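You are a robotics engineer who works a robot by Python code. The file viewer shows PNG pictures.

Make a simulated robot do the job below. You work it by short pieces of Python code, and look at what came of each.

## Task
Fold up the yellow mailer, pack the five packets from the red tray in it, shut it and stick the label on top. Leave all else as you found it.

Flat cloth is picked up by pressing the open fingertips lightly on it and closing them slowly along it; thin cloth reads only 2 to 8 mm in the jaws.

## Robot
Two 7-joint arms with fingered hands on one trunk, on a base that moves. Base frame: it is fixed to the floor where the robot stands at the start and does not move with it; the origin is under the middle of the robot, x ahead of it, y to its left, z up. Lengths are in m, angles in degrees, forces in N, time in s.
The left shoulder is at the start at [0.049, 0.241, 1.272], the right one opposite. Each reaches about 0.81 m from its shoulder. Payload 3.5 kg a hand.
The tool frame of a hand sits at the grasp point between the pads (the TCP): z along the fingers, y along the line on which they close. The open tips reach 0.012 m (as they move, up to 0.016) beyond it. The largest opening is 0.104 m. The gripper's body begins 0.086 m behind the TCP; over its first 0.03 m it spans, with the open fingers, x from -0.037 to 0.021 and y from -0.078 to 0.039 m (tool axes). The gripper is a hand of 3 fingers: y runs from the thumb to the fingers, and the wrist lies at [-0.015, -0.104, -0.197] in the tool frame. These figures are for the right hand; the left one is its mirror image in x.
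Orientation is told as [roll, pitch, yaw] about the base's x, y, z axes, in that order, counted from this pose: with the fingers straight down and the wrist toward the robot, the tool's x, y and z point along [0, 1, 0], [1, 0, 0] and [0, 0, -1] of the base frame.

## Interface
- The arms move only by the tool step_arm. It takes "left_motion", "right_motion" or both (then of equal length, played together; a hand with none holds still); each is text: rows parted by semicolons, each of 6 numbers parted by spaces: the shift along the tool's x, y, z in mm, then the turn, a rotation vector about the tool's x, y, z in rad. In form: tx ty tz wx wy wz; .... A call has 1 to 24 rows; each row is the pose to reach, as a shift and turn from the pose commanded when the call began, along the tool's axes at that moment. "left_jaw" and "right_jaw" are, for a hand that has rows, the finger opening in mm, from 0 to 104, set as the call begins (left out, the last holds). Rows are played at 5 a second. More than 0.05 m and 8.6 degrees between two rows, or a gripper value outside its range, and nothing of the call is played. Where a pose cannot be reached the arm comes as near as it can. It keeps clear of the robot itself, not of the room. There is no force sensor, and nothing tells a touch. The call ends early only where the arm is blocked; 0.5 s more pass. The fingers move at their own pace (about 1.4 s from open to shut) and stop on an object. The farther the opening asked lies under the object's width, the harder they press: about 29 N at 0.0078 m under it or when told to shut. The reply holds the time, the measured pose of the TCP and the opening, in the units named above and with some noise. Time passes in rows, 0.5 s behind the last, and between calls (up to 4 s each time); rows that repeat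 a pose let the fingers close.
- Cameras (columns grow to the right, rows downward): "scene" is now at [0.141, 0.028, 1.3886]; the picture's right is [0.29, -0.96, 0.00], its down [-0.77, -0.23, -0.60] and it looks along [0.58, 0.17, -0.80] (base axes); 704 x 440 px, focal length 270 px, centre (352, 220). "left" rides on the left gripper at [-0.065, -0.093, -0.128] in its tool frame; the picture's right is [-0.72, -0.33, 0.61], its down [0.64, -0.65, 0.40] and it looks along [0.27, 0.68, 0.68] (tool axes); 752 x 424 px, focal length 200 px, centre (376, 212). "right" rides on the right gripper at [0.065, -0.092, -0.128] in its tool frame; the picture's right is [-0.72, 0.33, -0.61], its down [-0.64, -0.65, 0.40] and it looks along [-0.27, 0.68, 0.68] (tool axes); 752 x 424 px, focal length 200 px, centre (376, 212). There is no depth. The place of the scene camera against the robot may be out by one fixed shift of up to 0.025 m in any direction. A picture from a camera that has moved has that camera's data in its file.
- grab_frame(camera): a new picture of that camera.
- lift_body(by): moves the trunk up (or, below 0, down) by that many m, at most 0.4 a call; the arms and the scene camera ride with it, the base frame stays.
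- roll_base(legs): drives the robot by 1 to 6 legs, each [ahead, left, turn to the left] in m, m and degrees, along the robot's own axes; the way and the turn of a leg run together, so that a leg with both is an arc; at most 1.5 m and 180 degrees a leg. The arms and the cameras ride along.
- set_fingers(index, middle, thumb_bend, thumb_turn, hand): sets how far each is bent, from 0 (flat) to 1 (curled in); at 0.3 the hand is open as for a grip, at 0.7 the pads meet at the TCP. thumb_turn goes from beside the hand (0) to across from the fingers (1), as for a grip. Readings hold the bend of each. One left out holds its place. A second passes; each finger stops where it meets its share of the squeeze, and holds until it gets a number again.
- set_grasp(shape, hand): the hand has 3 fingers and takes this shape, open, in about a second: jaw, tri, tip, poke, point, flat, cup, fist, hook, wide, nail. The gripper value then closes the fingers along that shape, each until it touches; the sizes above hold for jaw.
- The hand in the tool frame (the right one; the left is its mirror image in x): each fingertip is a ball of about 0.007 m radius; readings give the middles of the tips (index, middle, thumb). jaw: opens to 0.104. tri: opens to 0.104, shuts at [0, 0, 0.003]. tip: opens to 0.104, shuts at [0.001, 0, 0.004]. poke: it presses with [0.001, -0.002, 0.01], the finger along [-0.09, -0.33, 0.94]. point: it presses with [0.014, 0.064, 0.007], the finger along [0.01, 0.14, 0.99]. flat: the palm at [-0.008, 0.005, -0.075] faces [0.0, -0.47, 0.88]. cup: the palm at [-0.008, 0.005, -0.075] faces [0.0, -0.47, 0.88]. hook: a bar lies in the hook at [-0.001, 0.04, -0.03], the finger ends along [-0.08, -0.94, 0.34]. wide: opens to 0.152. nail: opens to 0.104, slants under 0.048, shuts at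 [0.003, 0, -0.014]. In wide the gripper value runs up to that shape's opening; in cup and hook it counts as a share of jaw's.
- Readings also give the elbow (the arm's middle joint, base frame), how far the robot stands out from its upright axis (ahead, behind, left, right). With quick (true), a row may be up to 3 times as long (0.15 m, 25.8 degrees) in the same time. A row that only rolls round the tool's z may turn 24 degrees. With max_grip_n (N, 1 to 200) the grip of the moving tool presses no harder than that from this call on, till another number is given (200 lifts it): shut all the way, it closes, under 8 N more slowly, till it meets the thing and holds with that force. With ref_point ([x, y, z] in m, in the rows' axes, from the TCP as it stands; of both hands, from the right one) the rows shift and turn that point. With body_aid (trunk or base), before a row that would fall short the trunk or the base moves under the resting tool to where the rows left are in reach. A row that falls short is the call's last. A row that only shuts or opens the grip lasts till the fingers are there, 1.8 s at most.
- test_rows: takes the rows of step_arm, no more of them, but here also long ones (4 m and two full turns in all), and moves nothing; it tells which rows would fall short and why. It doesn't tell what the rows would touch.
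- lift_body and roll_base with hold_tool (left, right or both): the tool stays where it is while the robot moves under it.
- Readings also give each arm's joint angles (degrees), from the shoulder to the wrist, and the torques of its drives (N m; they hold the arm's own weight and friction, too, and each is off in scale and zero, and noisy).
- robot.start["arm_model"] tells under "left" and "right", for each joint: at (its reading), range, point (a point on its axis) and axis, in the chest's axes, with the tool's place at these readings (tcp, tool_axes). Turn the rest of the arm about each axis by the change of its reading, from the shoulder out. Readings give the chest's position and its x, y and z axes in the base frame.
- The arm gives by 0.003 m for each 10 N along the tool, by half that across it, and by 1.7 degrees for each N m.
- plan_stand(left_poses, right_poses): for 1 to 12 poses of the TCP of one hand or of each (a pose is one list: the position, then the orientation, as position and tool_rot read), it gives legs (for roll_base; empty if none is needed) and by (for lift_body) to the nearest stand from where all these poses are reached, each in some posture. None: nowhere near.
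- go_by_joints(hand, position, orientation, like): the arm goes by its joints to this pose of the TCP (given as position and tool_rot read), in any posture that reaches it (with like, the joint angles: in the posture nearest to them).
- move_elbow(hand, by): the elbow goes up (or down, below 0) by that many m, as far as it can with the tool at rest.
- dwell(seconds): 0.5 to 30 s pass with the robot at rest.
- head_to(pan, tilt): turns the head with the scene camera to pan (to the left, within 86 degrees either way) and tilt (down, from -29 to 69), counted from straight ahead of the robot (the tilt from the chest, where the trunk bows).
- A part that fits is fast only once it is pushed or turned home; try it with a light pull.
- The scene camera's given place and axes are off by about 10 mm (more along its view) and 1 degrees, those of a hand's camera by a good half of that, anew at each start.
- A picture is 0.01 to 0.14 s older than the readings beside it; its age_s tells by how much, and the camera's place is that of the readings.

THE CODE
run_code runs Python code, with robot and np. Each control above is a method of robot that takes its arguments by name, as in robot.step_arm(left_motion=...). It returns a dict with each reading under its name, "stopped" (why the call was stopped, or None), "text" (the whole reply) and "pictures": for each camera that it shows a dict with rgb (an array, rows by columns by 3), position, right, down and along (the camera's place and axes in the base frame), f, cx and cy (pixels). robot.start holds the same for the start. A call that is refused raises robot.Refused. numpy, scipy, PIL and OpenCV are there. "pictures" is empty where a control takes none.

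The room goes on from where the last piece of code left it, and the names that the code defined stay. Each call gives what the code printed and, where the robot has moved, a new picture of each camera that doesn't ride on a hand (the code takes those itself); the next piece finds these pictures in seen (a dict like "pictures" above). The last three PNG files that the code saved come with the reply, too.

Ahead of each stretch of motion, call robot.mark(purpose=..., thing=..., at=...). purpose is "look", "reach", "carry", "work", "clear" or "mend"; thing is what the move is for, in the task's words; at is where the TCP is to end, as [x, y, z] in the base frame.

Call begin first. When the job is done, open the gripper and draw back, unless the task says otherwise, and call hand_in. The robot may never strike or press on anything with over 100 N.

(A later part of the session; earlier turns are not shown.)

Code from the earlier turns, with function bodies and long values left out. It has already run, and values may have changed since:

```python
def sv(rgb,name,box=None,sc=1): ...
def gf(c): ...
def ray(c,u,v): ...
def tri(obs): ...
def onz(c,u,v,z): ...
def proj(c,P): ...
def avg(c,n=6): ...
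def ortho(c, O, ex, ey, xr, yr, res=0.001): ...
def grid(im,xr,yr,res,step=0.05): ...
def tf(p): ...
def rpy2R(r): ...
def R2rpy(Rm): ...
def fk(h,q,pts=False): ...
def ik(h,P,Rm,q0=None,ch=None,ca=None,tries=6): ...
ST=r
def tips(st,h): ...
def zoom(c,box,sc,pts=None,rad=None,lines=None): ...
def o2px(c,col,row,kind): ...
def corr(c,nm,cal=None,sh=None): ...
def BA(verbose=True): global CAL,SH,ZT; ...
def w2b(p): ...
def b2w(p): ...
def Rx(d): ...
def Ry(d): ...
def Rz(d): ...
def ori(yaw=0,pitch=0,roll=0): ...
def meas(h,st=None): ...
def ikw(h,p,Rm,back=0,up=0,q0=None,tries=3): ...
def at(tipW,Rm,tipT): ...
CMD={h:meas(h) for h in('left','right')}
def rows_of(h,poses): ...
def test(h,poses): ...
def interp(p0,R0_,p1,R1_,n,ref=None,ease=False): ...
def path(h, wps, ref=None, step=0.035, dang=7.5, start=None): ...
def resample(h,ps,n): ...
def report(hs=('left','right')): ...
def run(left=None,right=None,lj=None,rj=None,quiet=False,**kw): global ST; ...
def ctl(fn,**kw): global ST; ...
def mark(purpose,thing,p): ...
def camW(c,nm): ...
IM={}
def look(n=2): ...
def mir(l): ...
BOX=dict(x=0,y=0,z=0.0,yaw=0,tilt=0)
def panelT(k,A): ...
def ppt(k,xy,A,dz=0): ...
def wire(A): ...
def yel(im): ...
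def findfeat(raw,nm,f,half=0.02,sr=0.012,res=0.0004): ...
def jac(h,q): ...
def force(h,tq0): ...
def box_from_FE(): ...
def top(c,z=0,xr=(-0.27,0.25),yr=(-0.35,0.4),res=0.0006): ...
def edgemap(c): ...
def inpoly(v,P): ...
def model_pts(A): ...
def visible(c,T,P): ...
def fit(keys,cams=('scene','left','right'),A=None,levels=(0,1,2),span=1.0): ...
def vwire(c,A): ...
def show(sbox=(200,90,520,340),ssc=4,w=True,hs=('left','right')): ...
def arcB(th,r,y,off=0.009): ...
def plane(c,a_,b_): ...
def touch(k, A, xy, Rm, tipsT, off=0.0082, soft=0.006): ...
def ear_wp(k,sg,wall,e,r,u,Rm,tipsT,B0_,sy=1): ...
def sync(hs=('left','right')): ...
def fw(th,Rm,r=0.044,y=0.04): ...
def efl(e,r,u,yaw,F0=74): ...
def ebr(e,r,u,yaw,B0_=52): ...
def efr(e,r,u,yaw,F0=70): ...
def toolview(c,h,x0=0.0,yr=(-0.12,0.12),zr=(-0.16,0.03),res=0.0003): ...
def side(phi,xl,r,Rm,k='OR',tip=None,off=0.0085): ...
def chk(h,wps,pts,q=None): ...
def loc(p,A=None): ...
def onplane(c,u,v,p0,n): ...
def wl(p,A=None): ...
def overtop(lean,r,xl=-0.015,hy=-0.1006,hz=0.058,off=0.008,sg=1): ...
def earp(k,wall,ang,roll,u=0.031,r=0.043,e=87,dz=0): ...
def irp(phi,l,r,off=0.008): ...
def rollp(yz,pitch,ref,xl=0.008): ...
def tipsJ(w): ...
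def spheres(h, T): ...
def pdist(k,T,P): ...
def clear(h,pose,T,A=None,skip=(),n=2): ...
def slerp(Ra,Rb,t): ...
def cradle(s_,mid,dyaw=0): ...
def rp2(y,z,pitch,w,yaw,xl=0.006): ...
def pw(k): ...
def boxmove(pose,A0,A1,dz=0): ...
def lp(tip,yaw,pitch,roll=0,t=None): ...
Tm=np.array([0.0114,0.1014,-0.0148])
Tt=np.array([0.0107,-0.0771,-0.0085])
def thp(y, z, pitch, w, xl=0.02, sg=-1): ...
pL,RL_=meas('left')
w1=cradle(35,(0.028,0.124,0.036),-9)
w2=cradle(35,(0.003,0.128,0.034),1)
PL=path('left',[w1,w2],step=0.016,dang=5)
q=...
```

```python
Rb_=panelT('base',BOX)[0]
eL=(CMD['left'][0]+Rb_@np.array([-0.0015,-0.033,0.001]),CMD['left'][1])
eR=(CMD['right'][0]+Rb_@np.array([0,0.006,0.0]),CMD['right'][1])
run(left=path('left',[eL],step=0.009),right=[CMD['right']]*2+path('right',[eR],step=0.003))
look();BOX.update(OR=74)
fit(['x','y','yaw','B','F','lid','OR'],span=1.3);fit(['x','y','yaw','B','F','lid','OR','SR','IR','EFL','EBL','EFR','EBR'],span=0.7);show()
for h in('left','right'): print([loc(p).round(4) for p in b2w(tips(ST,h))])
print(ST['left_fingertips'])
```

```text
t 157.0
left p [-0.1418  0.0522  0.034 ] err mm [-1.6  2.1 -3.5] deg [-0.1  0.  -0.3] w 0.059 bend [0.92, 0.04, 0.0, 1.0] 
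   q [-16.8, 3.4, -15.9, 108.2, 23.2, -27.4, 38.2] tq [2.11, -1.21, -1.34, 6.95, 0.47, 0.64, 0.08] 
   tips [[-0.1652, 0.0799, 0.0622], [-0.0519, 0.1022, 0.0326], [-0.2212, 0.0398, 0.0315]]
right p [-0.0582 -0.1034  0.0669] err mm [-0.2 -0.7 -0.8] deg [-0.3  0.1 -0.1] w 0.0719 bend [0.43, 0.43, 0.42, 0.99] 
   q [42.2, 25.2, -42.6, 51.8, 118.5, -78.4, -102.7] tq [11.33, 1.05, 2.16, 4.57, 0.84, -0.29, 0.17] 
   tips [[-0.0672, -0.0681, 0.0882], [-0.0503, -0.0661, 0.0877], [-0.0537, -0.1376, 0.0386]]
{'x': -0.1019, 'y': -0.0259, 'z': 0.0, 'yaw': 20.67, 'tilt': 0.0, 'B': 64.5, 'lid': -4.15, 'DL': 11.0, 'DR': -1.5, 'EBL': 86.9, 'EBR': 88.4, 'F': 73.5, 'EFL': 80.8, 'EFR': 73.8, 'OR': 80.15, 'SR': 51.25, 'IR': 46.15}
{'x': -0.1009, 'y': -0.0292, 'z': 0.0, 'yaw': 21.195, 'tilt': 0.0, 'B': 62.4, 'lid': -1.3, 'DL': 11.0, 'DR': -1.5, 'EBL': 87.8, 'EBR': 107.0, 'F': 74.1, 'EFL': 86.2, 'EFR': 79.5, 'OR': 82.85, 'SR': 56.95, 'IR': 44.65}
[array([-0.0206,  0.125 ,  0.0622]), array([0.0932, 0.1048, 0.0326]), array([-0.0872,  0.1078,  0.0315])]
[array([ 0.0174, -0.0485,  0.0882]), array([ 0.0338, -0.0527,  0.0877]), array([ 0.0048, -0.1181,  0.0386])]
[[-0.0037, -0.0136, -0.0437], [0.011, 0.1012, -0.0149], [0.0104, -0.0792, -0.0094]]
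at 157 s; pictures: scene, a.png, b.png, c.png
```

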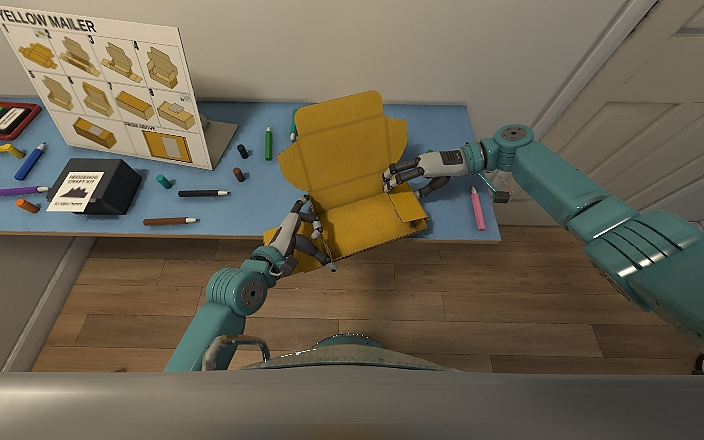

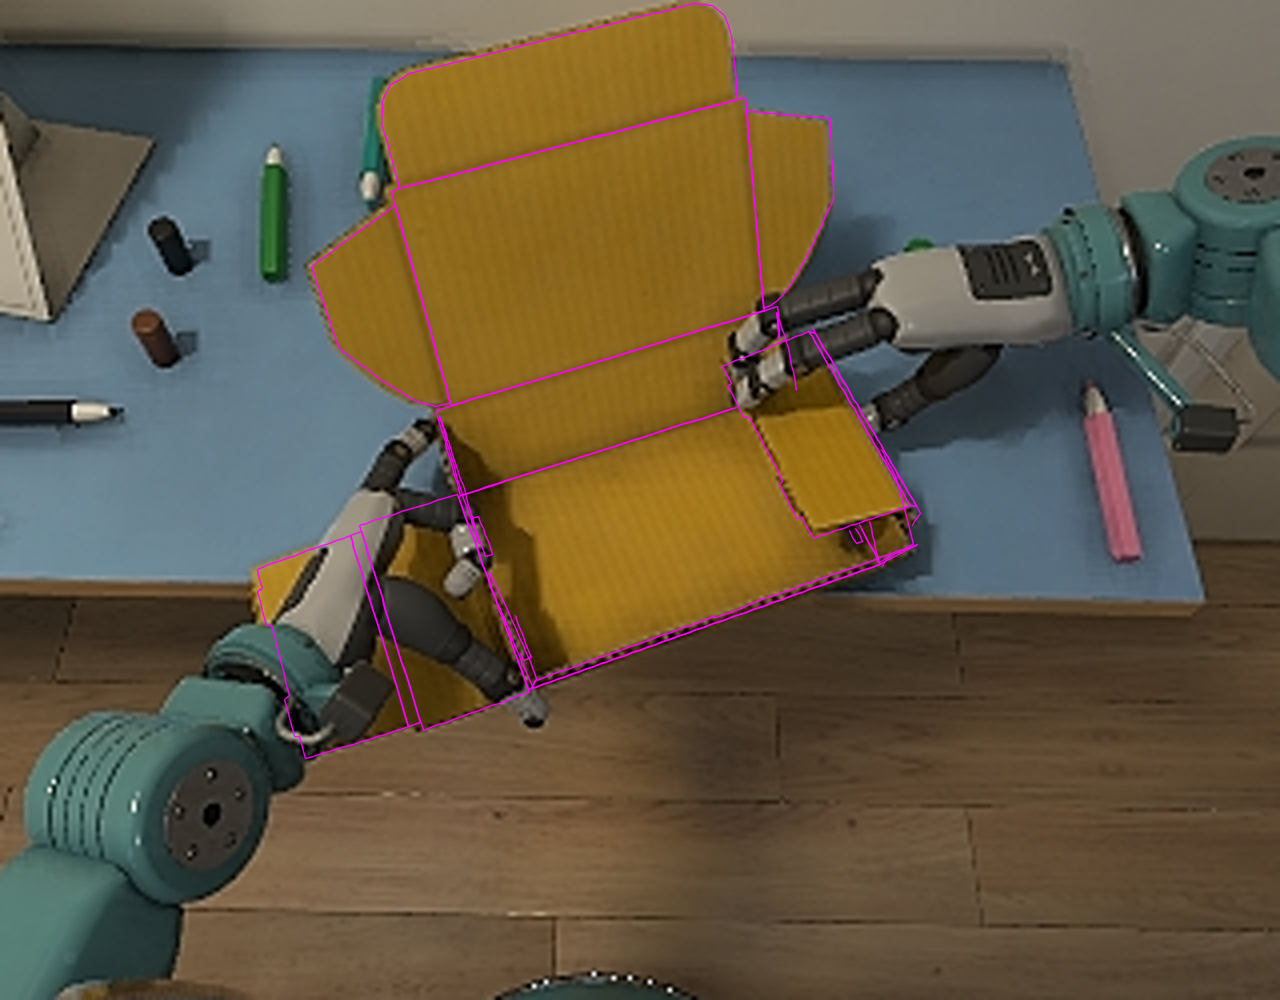

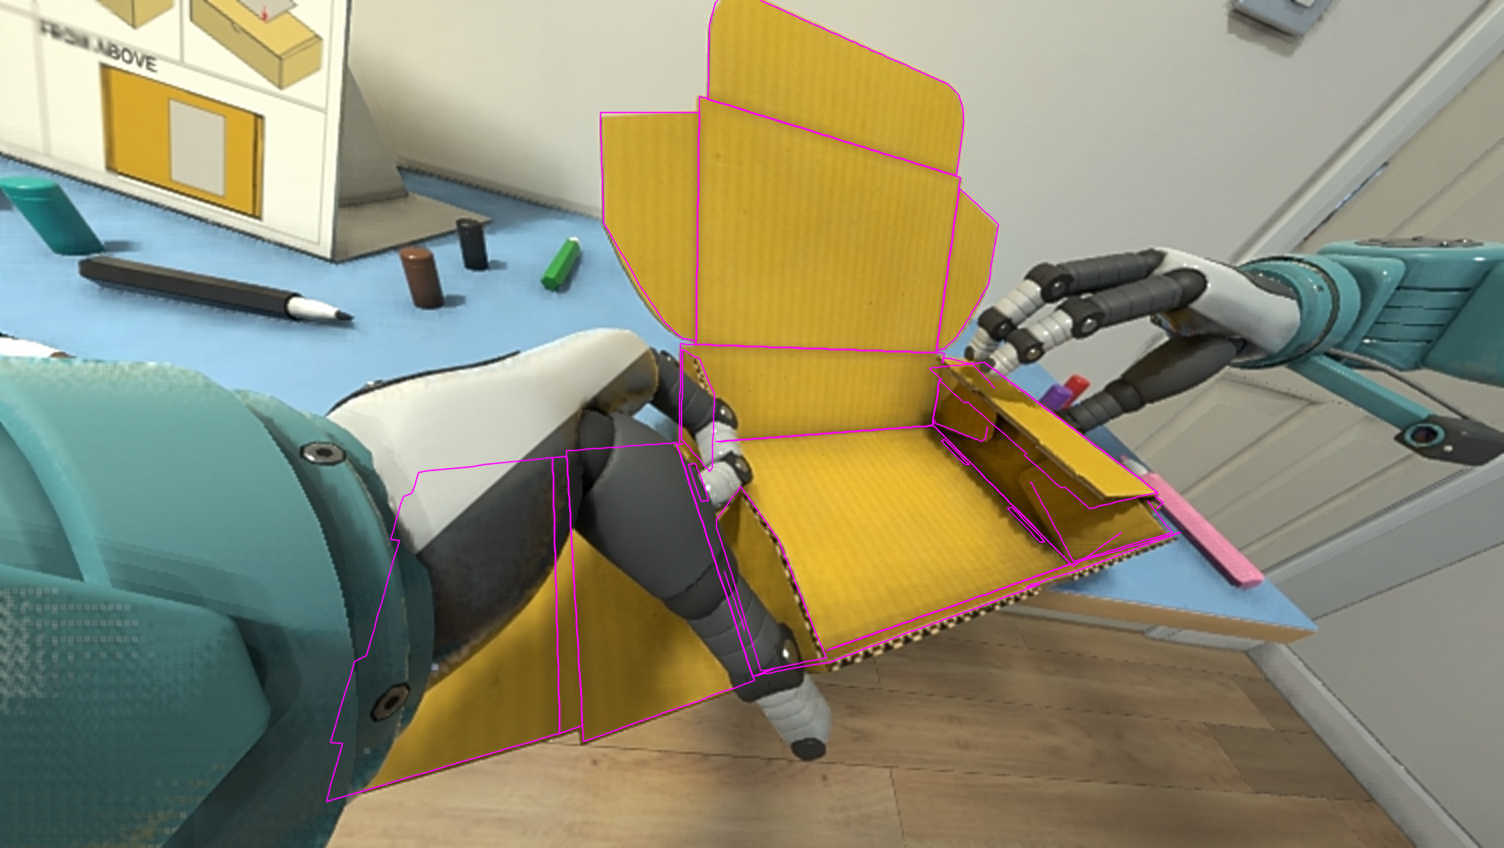

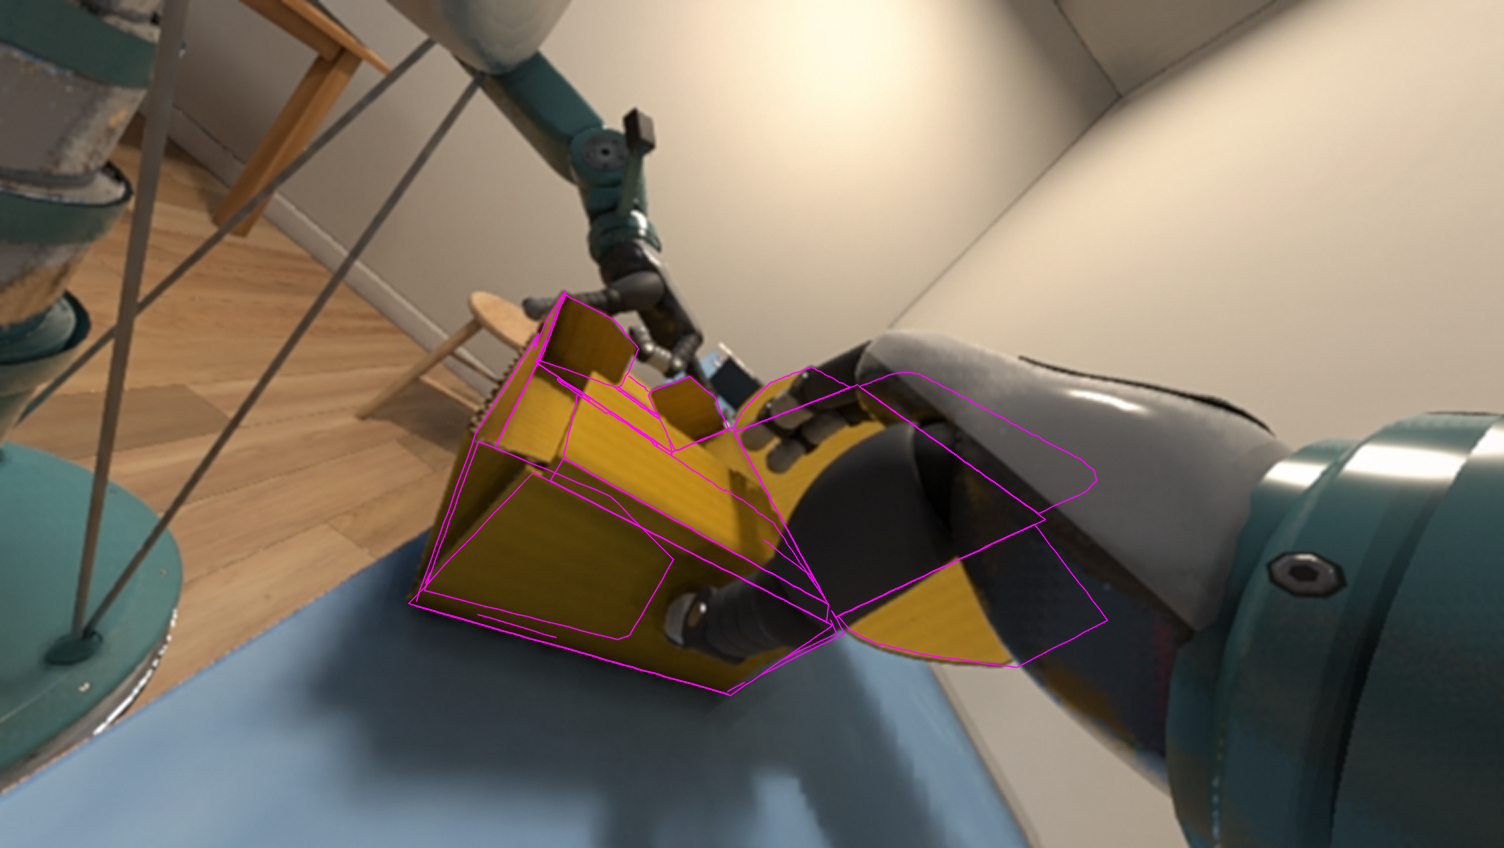

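```python
piv=b2w(tips(ST,'right'))[2]+panelT('base',BOX)[0]@[0,0.004,0]
def rotabout(pose,c,a): 
    D=Rz(a);return (c+D@(pose[0]-c),D@pose[1])
L0=CMD['left'];R0p=CMD['right'];offL=meas('left')[0]-L0[0]
PLr=[rotabout(L0,piv,-13*(i+1)/5) for i in range(5)]
A1=dict(BOX);c=piv+Rz(-13)@(np.array([BOX['x'],BOX['y'],0])-piv);A1.update(x=c[0],y=c[1],yaw=BOX['yaw']-13)
Rb_=panelT('base',A1)[0];La=PLr[-1];mid=La[0]+La[1]@((Tm+Tt)/2)
def Lm(d,a): 
    p=rotabout(La,mid,a);return (p[0]+Rb_@np.array(d),p[1])
def Rm_(d): return (R0p[0]+Rb_@np.array(d),R0p[1])
PL=PLr+[Lm((0,0.002,0),0),Lm((0,0.003,-0.004),1),Lm((0,0.002,-0.0135),2),Lm((0,-0.002,-0.0145),2),Lm((0,-0.006,-0.0145),2),Lm((0,-0.006,-0.0145),2)]
PR=[R0p]*5+[Rm_((0,-0.008,0)),Rm_((0,-0.012,0)),Rm_((0,-0.012,0)),Rm_((0,-0.008,0)),Rm_((0,-0.003,0)),Rm_((0,0.002,0))]
q=None
for p in PL:
    e,q=ikw('left',p[0],p[1],q0=q)
    print('tip',loc(offL+p[0]+p[1]@Tm,A1).round(3),'th',loc(offL+p[0]+p[1]@Tt,A1).round(3),round(e,1),q.round(0))
run(left=PL,right=PR)
BOX.update(A1);BOX.update(B=66,lid=-5,EBR=88,OR=85);look()
fit(['x','y','yaw','B','F','lid','OR'],span=1.3);fit(['x','y','yaw','B','F','lid','OR','SR','IR','EFL','EBL'],span=0.7);show()
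for h in('left','right'): print([loc(p).round(4) for p in b2w(tips(ST,h))])
print(ST['left_fingertips'])
```

```text
tip [0.052 0.118 0.032] th [-0.124  0.087  0.031] 0.0 [-14.   6. -17. 108.  26. -29.  38.]
tip [0.063 0.115 0.032] th [-0.115  0.092  0.031] 0.0 [-11.   9. -18. 106.  30. -30.  37.]
tip [0.073 0.112 0.032] th [-0.105  0.097  0.031] 0.0 [ -7.  13. -20. 104.  35. -30.  36.]
tip [0.083 0.109 0.032] th [-0.096  0.102  0.031] 0.0 [ -4.  16. -22. 102.  40. -30.  35.]
tip [0.093 0.105 0.032] th [-0.086  0.106  0.031] 0.0 [  0.  18. -24.  99.  46. -30.  32.]
tip [0.093 0.107 0.032] th [-0.086  0.108  0.031] 0.0 [  0.  19. -24.  99.  46. -30.  32.]
tip [0.093 0.11  0.028] th [-0.086  0.108  0.027] 0.0 [ -1.  18. -23.  99.  45. -29.  32.]
tip [0.093 0.11  0.019] th [-0.086  0.105  0.017] 0.0 [ -1.  17. -23.  97.  45. -27.  32.]
tip [0.093 0.106 0.018] th [-0.086  0.101  0.016] 0.0 [ -1.  16. -23.  96.  44. -27.  32.]
tip [0.093 0.102 0.018] th [-0.086  0.097  0.016] 0.0 [ -0.  16. -24.  96.  44. -27.  32.]
tip [0.093 0.102 0.018] th [-0.086  0.097  0.016] 0.0 [ -0.  16. -24.  96.  44. -27.  32.]
t 159.8
left p [-0.097   0.0621  0.0192] err mm [-1.9  3.8 -3.8] deg [-0.2  0.2 -0.3] w 0.0593 bend [0.92, 0.04, 0.0, 1.0] 
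   q [1.3, 20.4, -28.2, 95.9, 42.7, -23.7, 38.1] tq [4.25, 0.04, 2.06, 6.95, 0.34, 0.63, 0.16] 
   tips [[-0.1161, 0.0928, 0.047], [0.0006, 0.0937, 0.0167], [-0.1794, 0.0677, 0.0181]]
right p [-0.0575 -0.1025  0.0672] err mm [ 0.8 -1.8 -0.5] deg [-0.3  0.1 -0.1] w 0.0717 bend [0.43, 0.43, 0.42, 0.99] 
   q [42.2, 25.0, -42.2, 52.2, 118.0, -78.3, -102.2] tq [11.29, 0.89, 2.04, 4.64, 0.86, -0.26, 0.17] 
   tips [[-0.0665, -0.0672, 0.0885], [-0.0496, -0.0651, 0.088], [-0.053, -0.137, 0.0389]]
{'x': -0.0741, 'y': -0.0231, 'z': 0.0, 'yaw': 8.93, 'tilt': 0.0, 'B': 64.5, 'lid': -5.0, 'DL': 11.0, 'DR': -1.5, 'EBL': 87.8, 'EBR': 88.0, 'F': 76.35, 'EFL': 86.2, 'EFR': 79.5, 'OR': 87.4, 'SR': 56.95, 'IR': 44.65}
{'x': -0.0741, 'y': -0.0232, 'z': 0.0, 'yaw': 8.93, 'tilt': 0.0, 'B': 64.5, 'lid': -5.0, 'DL': 11.0, 'DR': -1.5, 'EBL': 74.3, 'EBR': 88.0, 'F': 76.35, 'EFL': 93.25, 'EFR': 79.5, 'OR': 88.0, 'SR': 66.25, 'IR': 50.95}
[array([-0.0235,  0.1212,  0.047 ]), array([0.092 , 0.1039, 0.0167]), array([-0.0899,  0.1062,  0.0181])]
[array([ 0.0007, -0.0446,  0.0885]), array([ 0.0177, -0.0452,  0.088 ]), array([ 0.0032, -0.1157,  0.0389])]
[[-0.0038, -0.0152, -0.0429], [0.0115, 0.101, -0.0143], [0.0112, -0.0809, -0.0125]]
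at 160 s; pictures: scene, a.png, b.png, c.png
```

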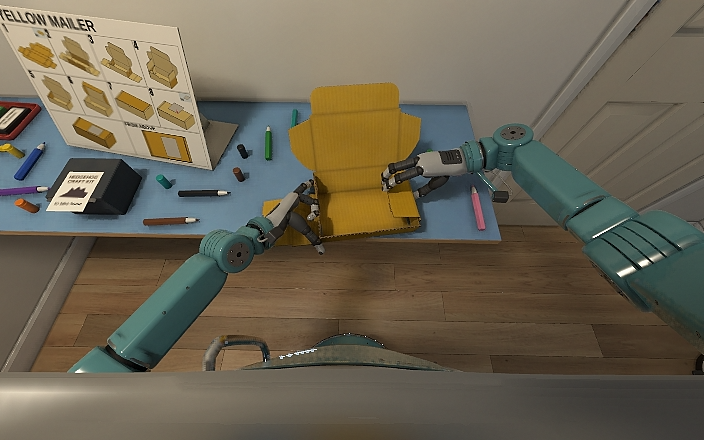

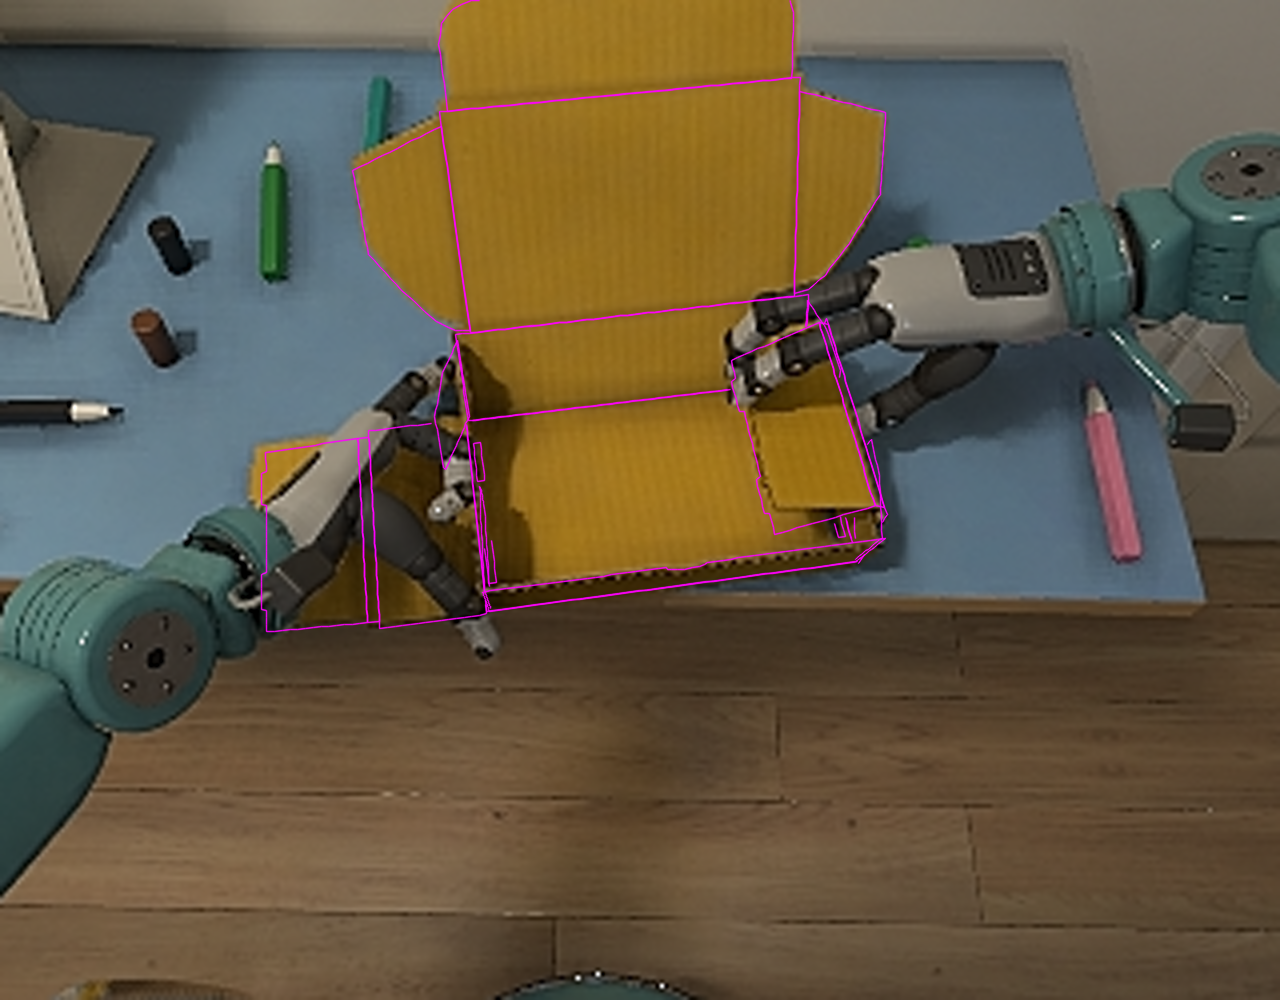

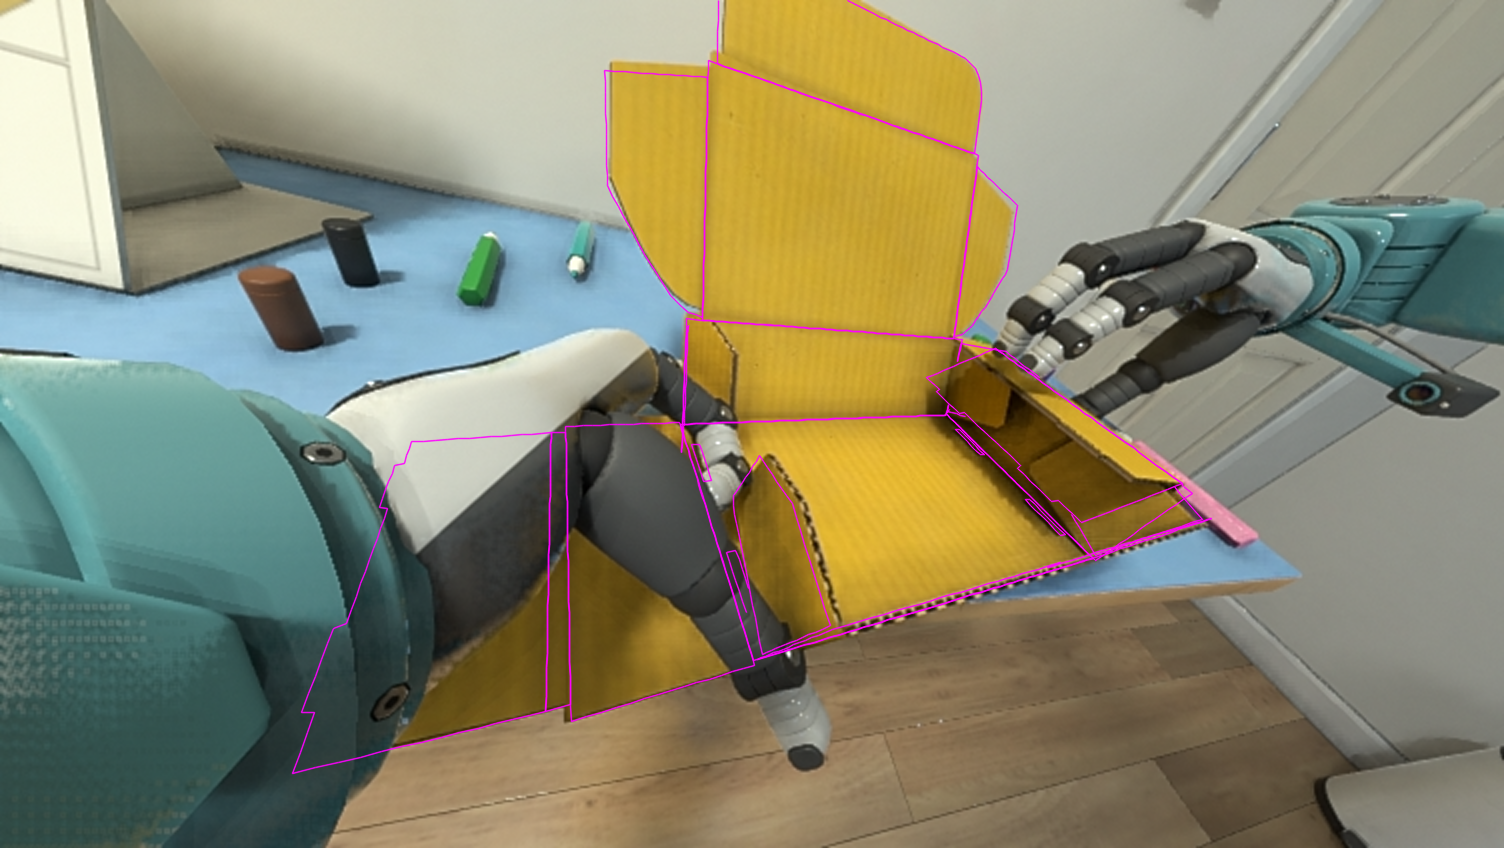

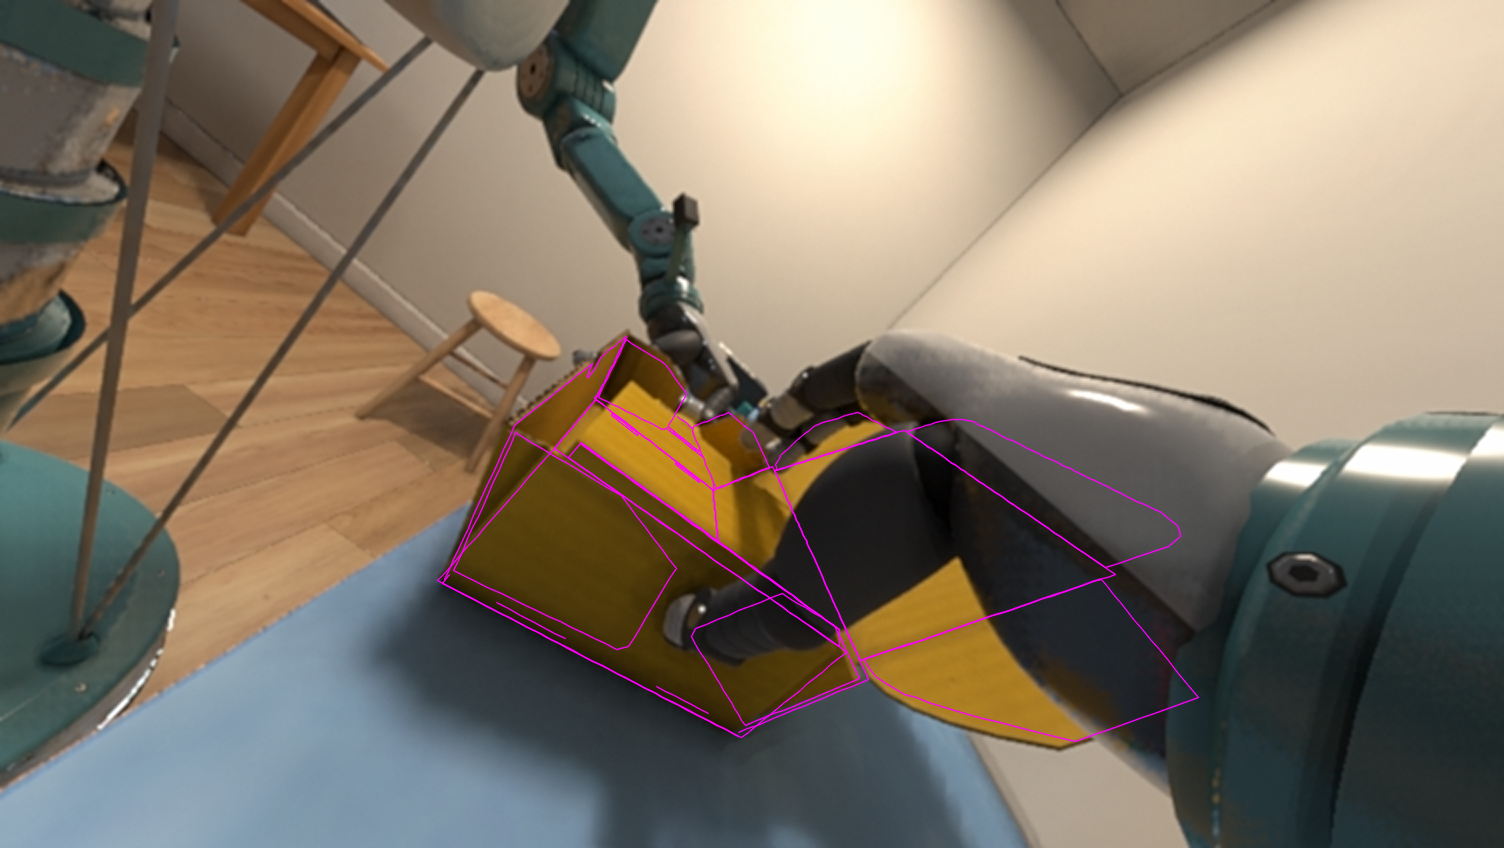

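```python
mark('work','long walls of the mailer',CMD['left'][0])
ctl('set_fingers',middle=0.25,thumb_bend=0.2,hand='left');report()
look();BOX.update(B=82,F=85,lid=-5,EBL=88,SR=55,IR=47,OR=92)
fit(['x','y','yaw','B','F','lid','OR'],span=1.3);fit(['x','y','yaw','B','F','lid','OR','SR','IR','EFL','EBL'],span=0.7);show()
for h in('left','right'): print([loc(p).round(4) for p in b2w(tips(ST,h))])
print(ST['left_fingertips'])
```

```text
left p [-0.0973  0.065   0.0193] err mm [-2.2  6.8 -3.7] deg [-0.1  0.7  0.1] w 0.0514 bend [0.92, 0.19, 0.29, 1.0] 
   q [1.2, 20.4, -27.9, 96.0, 42.5, -24.1, 38.3] tq [4.94, -0.36, 0.1, 7.31, 0.74, 0.8, 0.07] 
   tips [[-0.1165, 0.0956, 0.0473], [-0.0204, 0.0806, 0.0109], [-0.1616, 0.0655, 0.0109]]
right p [-0.0581 -0.1023  0.0675] err mm [ 0.2 -1.6 -0.2] deg [-0.7  0.1 -0.2] w 0.0712 bend [0.43, 0.43, 0.43, 0.99] 
   q [42.3, 25.2, -42.2, 52.2, 117.8, -78.2, -102.0] tq [11.53, -1.06, 1.9, 5.09, 1.29, -0.31, 0.15] 
   tips [[-0.067, -0.0668, 0.0886], [-0.0501, -0.0648, 0.0881], [-0.0536, -0.137, 0.0394]]
{'x': -0.0745, 'y': -0.0258, 'z': 0.0, 'yaw': 8.755, 'tilt': 0.0, 'B': 91.45, 'lid': -0.35, 'DL': 11.0, 'DR': -1.5, 'EBL': 88.0, 'EBR': 88.0, 'F': 90.4, 'EFL': 93.25, 'EFR': 79.5, 'OR': 89.0, 'SR': 55.0, 'IR': 47.0}
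{'x': -0.0746, 'y': -0.0263, 'z': 0.0, 'yaw': 8.755, 'tilt': 0.0, 'B': 91.45, 'lid': -1.1, 'DL': 11.0, 'DR': -1.5, 'EBL': 90.85, 'EBR': 88.0, 'F': 90.4, 'EFL': 87.55, 'EFR': 79.5, 'OR': 90.2, 'SR': 56.5, 'IR': 42.8}
[array([-0.0229,  0.1268,  0.0473]), array([0.0698, 0.0974, 0.0109]), array([-0.072 ,  0.1039,  0.0109])]
[array([ 0.0013, -0.0412,  0.0886]), array([ 0.0183, -0.0418,  0.0881]), array([ 0.0039, -0.1126,  0.0394])]
[[-0.0038, -0.0152, -0.0429], [0.0083, 0.0785, 0.0002], [0.0133, -0.0634, -0.0023]]
at 161 s; pictures: scene, a.png, b.png, c.png
```

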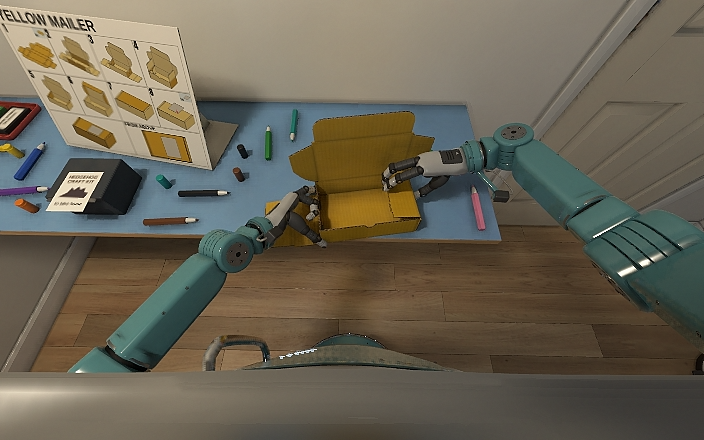

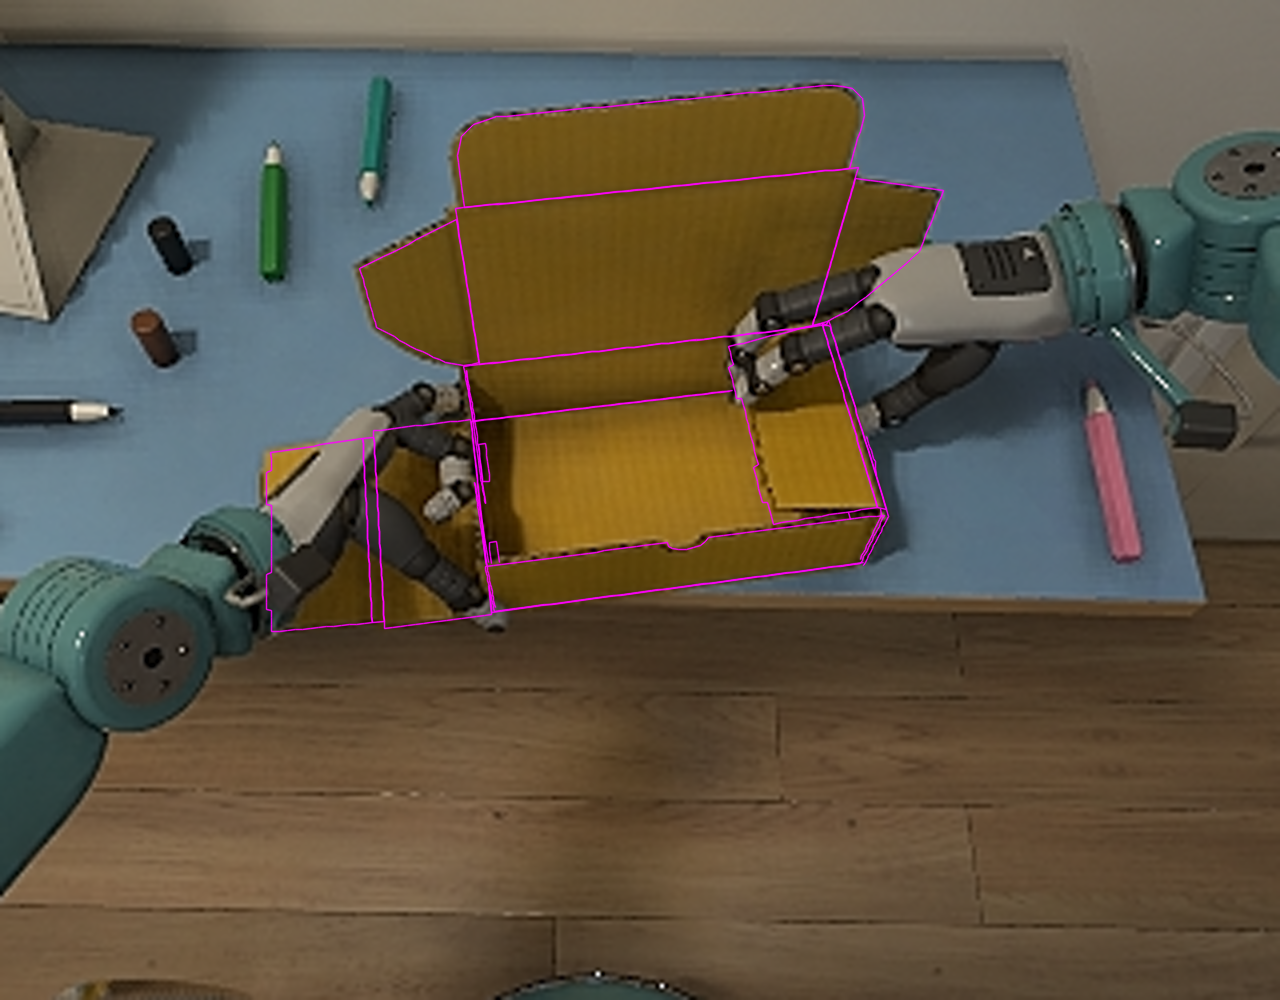

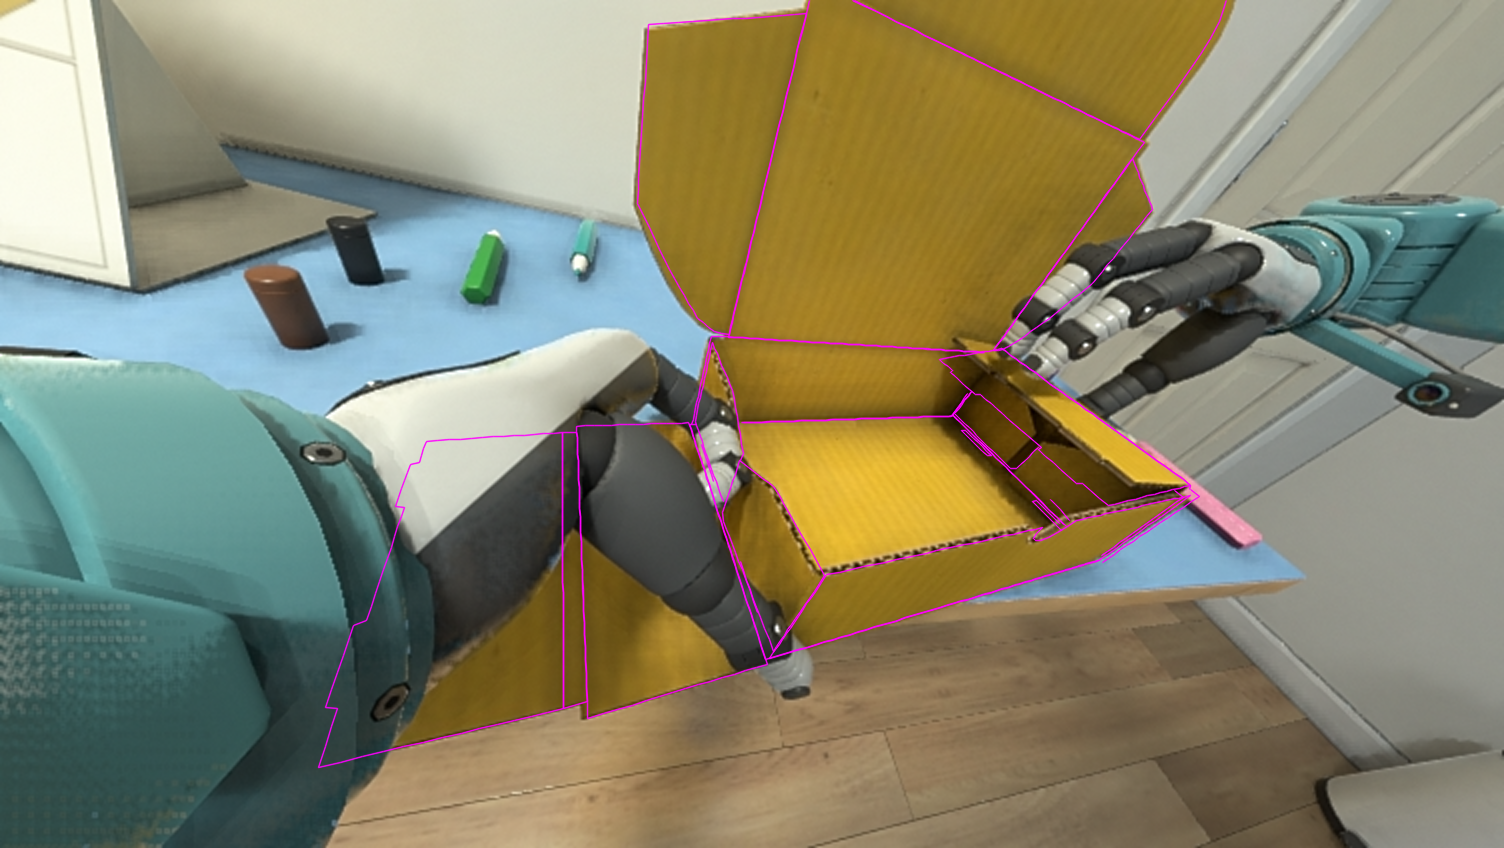

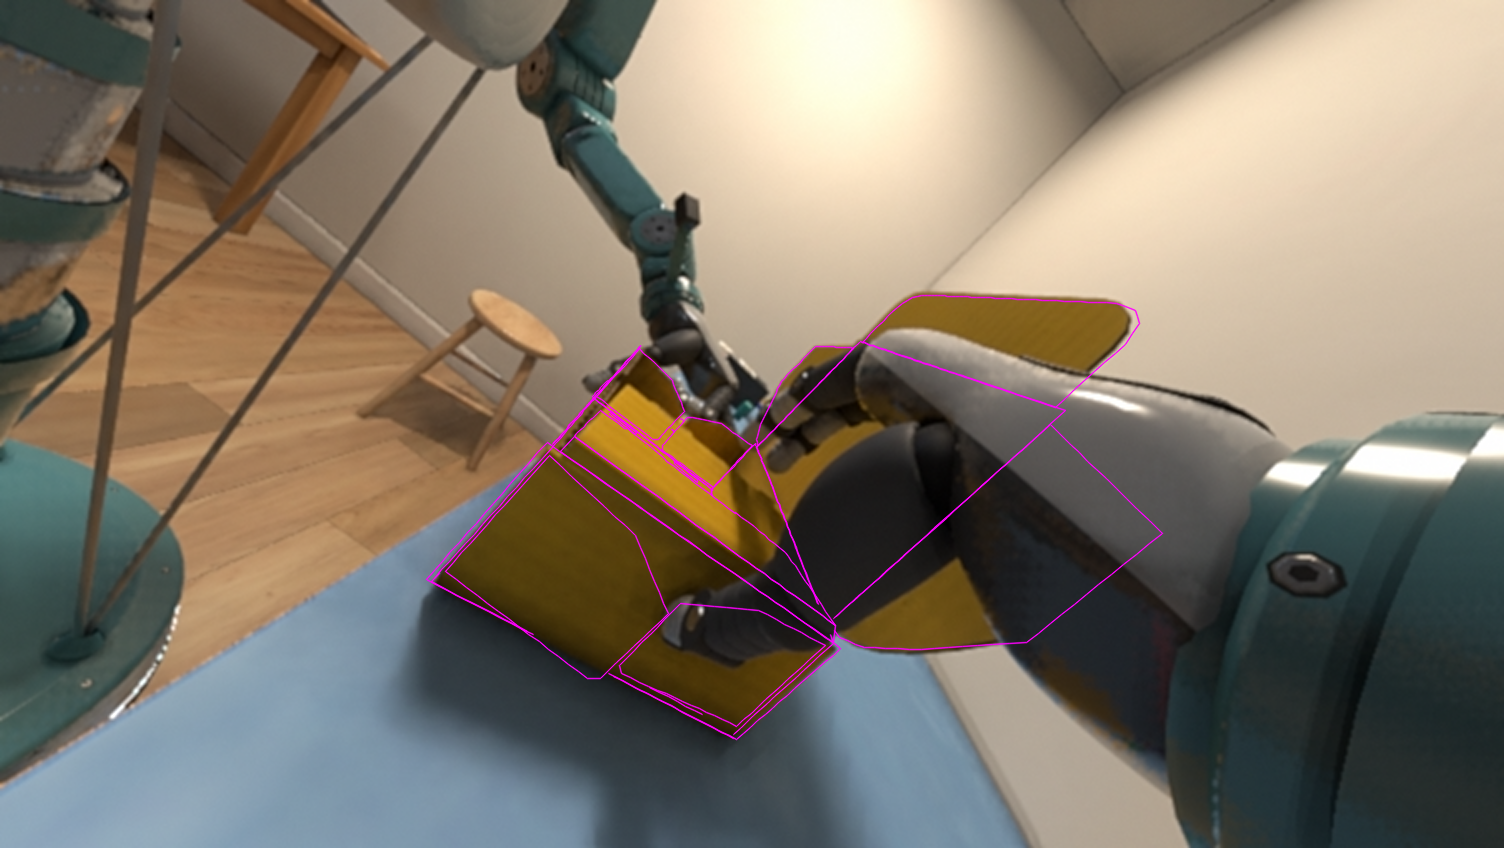

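```python
BOX.update(SR=43,IR=42,EFR=88)
offR=meas('right')[0]-CMD['right'][0]
print(loc(CMD['right'][0]+CMD['right'][1]@np.array(ST['right_fingertips'][2])),ST['right_fingertips'])
def thq(y,z,pitch,w,xl=0.006,dyaw=0,sg=-1):
    Rm=ori(BOX['yaw']-90*sg+dyaw,pitch);return (at(wl((xl,y,z)),Rm,(0,-(w/2000+0.008),0.003)),Rm)
PR=[thq(-0.113,0.040,-36,56,0.004,-3),thq(-0.113,0.040,-35,39,0.004,-2.5),thq(-0.113,0.039,-29,38,0.005,-2),thq(-0.113,0.037,-22,38,0.005,-1),thq(-0.113,0.035,-15,38),thq(-0.113,0.032,-8,38)]
for p in PR:
    f=loc(p[0]+p[1]@np.array([0,0.0265,0.004]));print(f.round(4),round(ikw('right',*p)[0],1),clear('right',p,tipsJ(38),skip=('IR','SR','OR','EFR','EBR'),n=1))
mark('work','right inner wall of the mailer',PR[-1][0])
run(right=PR,rj=38,max_grip_n=15)
look();BOX.update(SR=65,IR=65)
fit(['x','y','yaw','B','F','lid','OR','SR','IR'],span=0.8);show()
for h in('left','right'): print([loc(p).round(4) for p in b2w(tips(ST,h))])
```

```text
[ 0.0041 -0.1107  0.0392] [[0.0055, 0.0417, 0.0037], [-0.0115, 0.0417, 0.0043], [-0.0011, -0.0448, 0.0027]]
[ 0.0067 -0.0619  0.0759] 0.0 [(31.0, 'palm', 'DR')]
[ 0.006  -0.0682  0.0702] 0.0 [(31.3, 'palm', 'DR')]
[ 0.0066 -0.0658  0.0641] 0.0 [(29.1, 'palm', 'DR')]
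[ 0.0059 -0.063   0.0561] 0.0 [(24.4, 'palm', 'DR')]
[ 0.006  -0.0611  0.0479] 0.0 [(20.1, 'palm', 'DR')]
[ 0.006  -0.0599  0.0385] 0.0 [(15.9, 'flange', 'DR')]
t 162.8
right p [-0.0535 -0.1132  0.0399] err mm [ 2.  -2.1  1.2] deg [-0.1 -0.  -0.1] w 0.0369 bend [0.6, 0.59, 0.54, 1.0] 
   q [49.4, 29.0, -57.7, 66.9, 97.1, -68.3, -81.2] tq [12.18, -0.35, 2.8, 4.24, 0.87, 0.35, 0.14] 
   tips [[-0.063, -0.093, 0.0394], [-0.0457, -0.0902, 0.0384], [-0.0491, -0.1414, 0.0327]]
{'x': -0.0724, 'y': -0.0278, 'z': 0.0, 'yaw': 9.49, 'tilt': 0.0, 'B': 91.45, 'lid': -0.2, 'DL': 11.0, 'DR': -1.5, 'EBL': 90.85, 'EBR': 88.0, 'F': 93.4, 'EFL': 87.55, 'EFR': 88.0, 'OR': 88.7, 'SR': 60.95, 'IR': 67.7}
[array([-0.0228,  0.1261,  0.0471]), array([0.0678, 0.0948, 0.0111]), array([-0.0721,  0.1014,  0.0119])]
[array([-0.0014, -0.0658,  0.0394]), array([ 0.0161, -0.0659,  0.0384]), array([ 0.0043, -0.1159,  0.0327])]
at 163 s; pictures: scene, a.png, b.png, c.png
```

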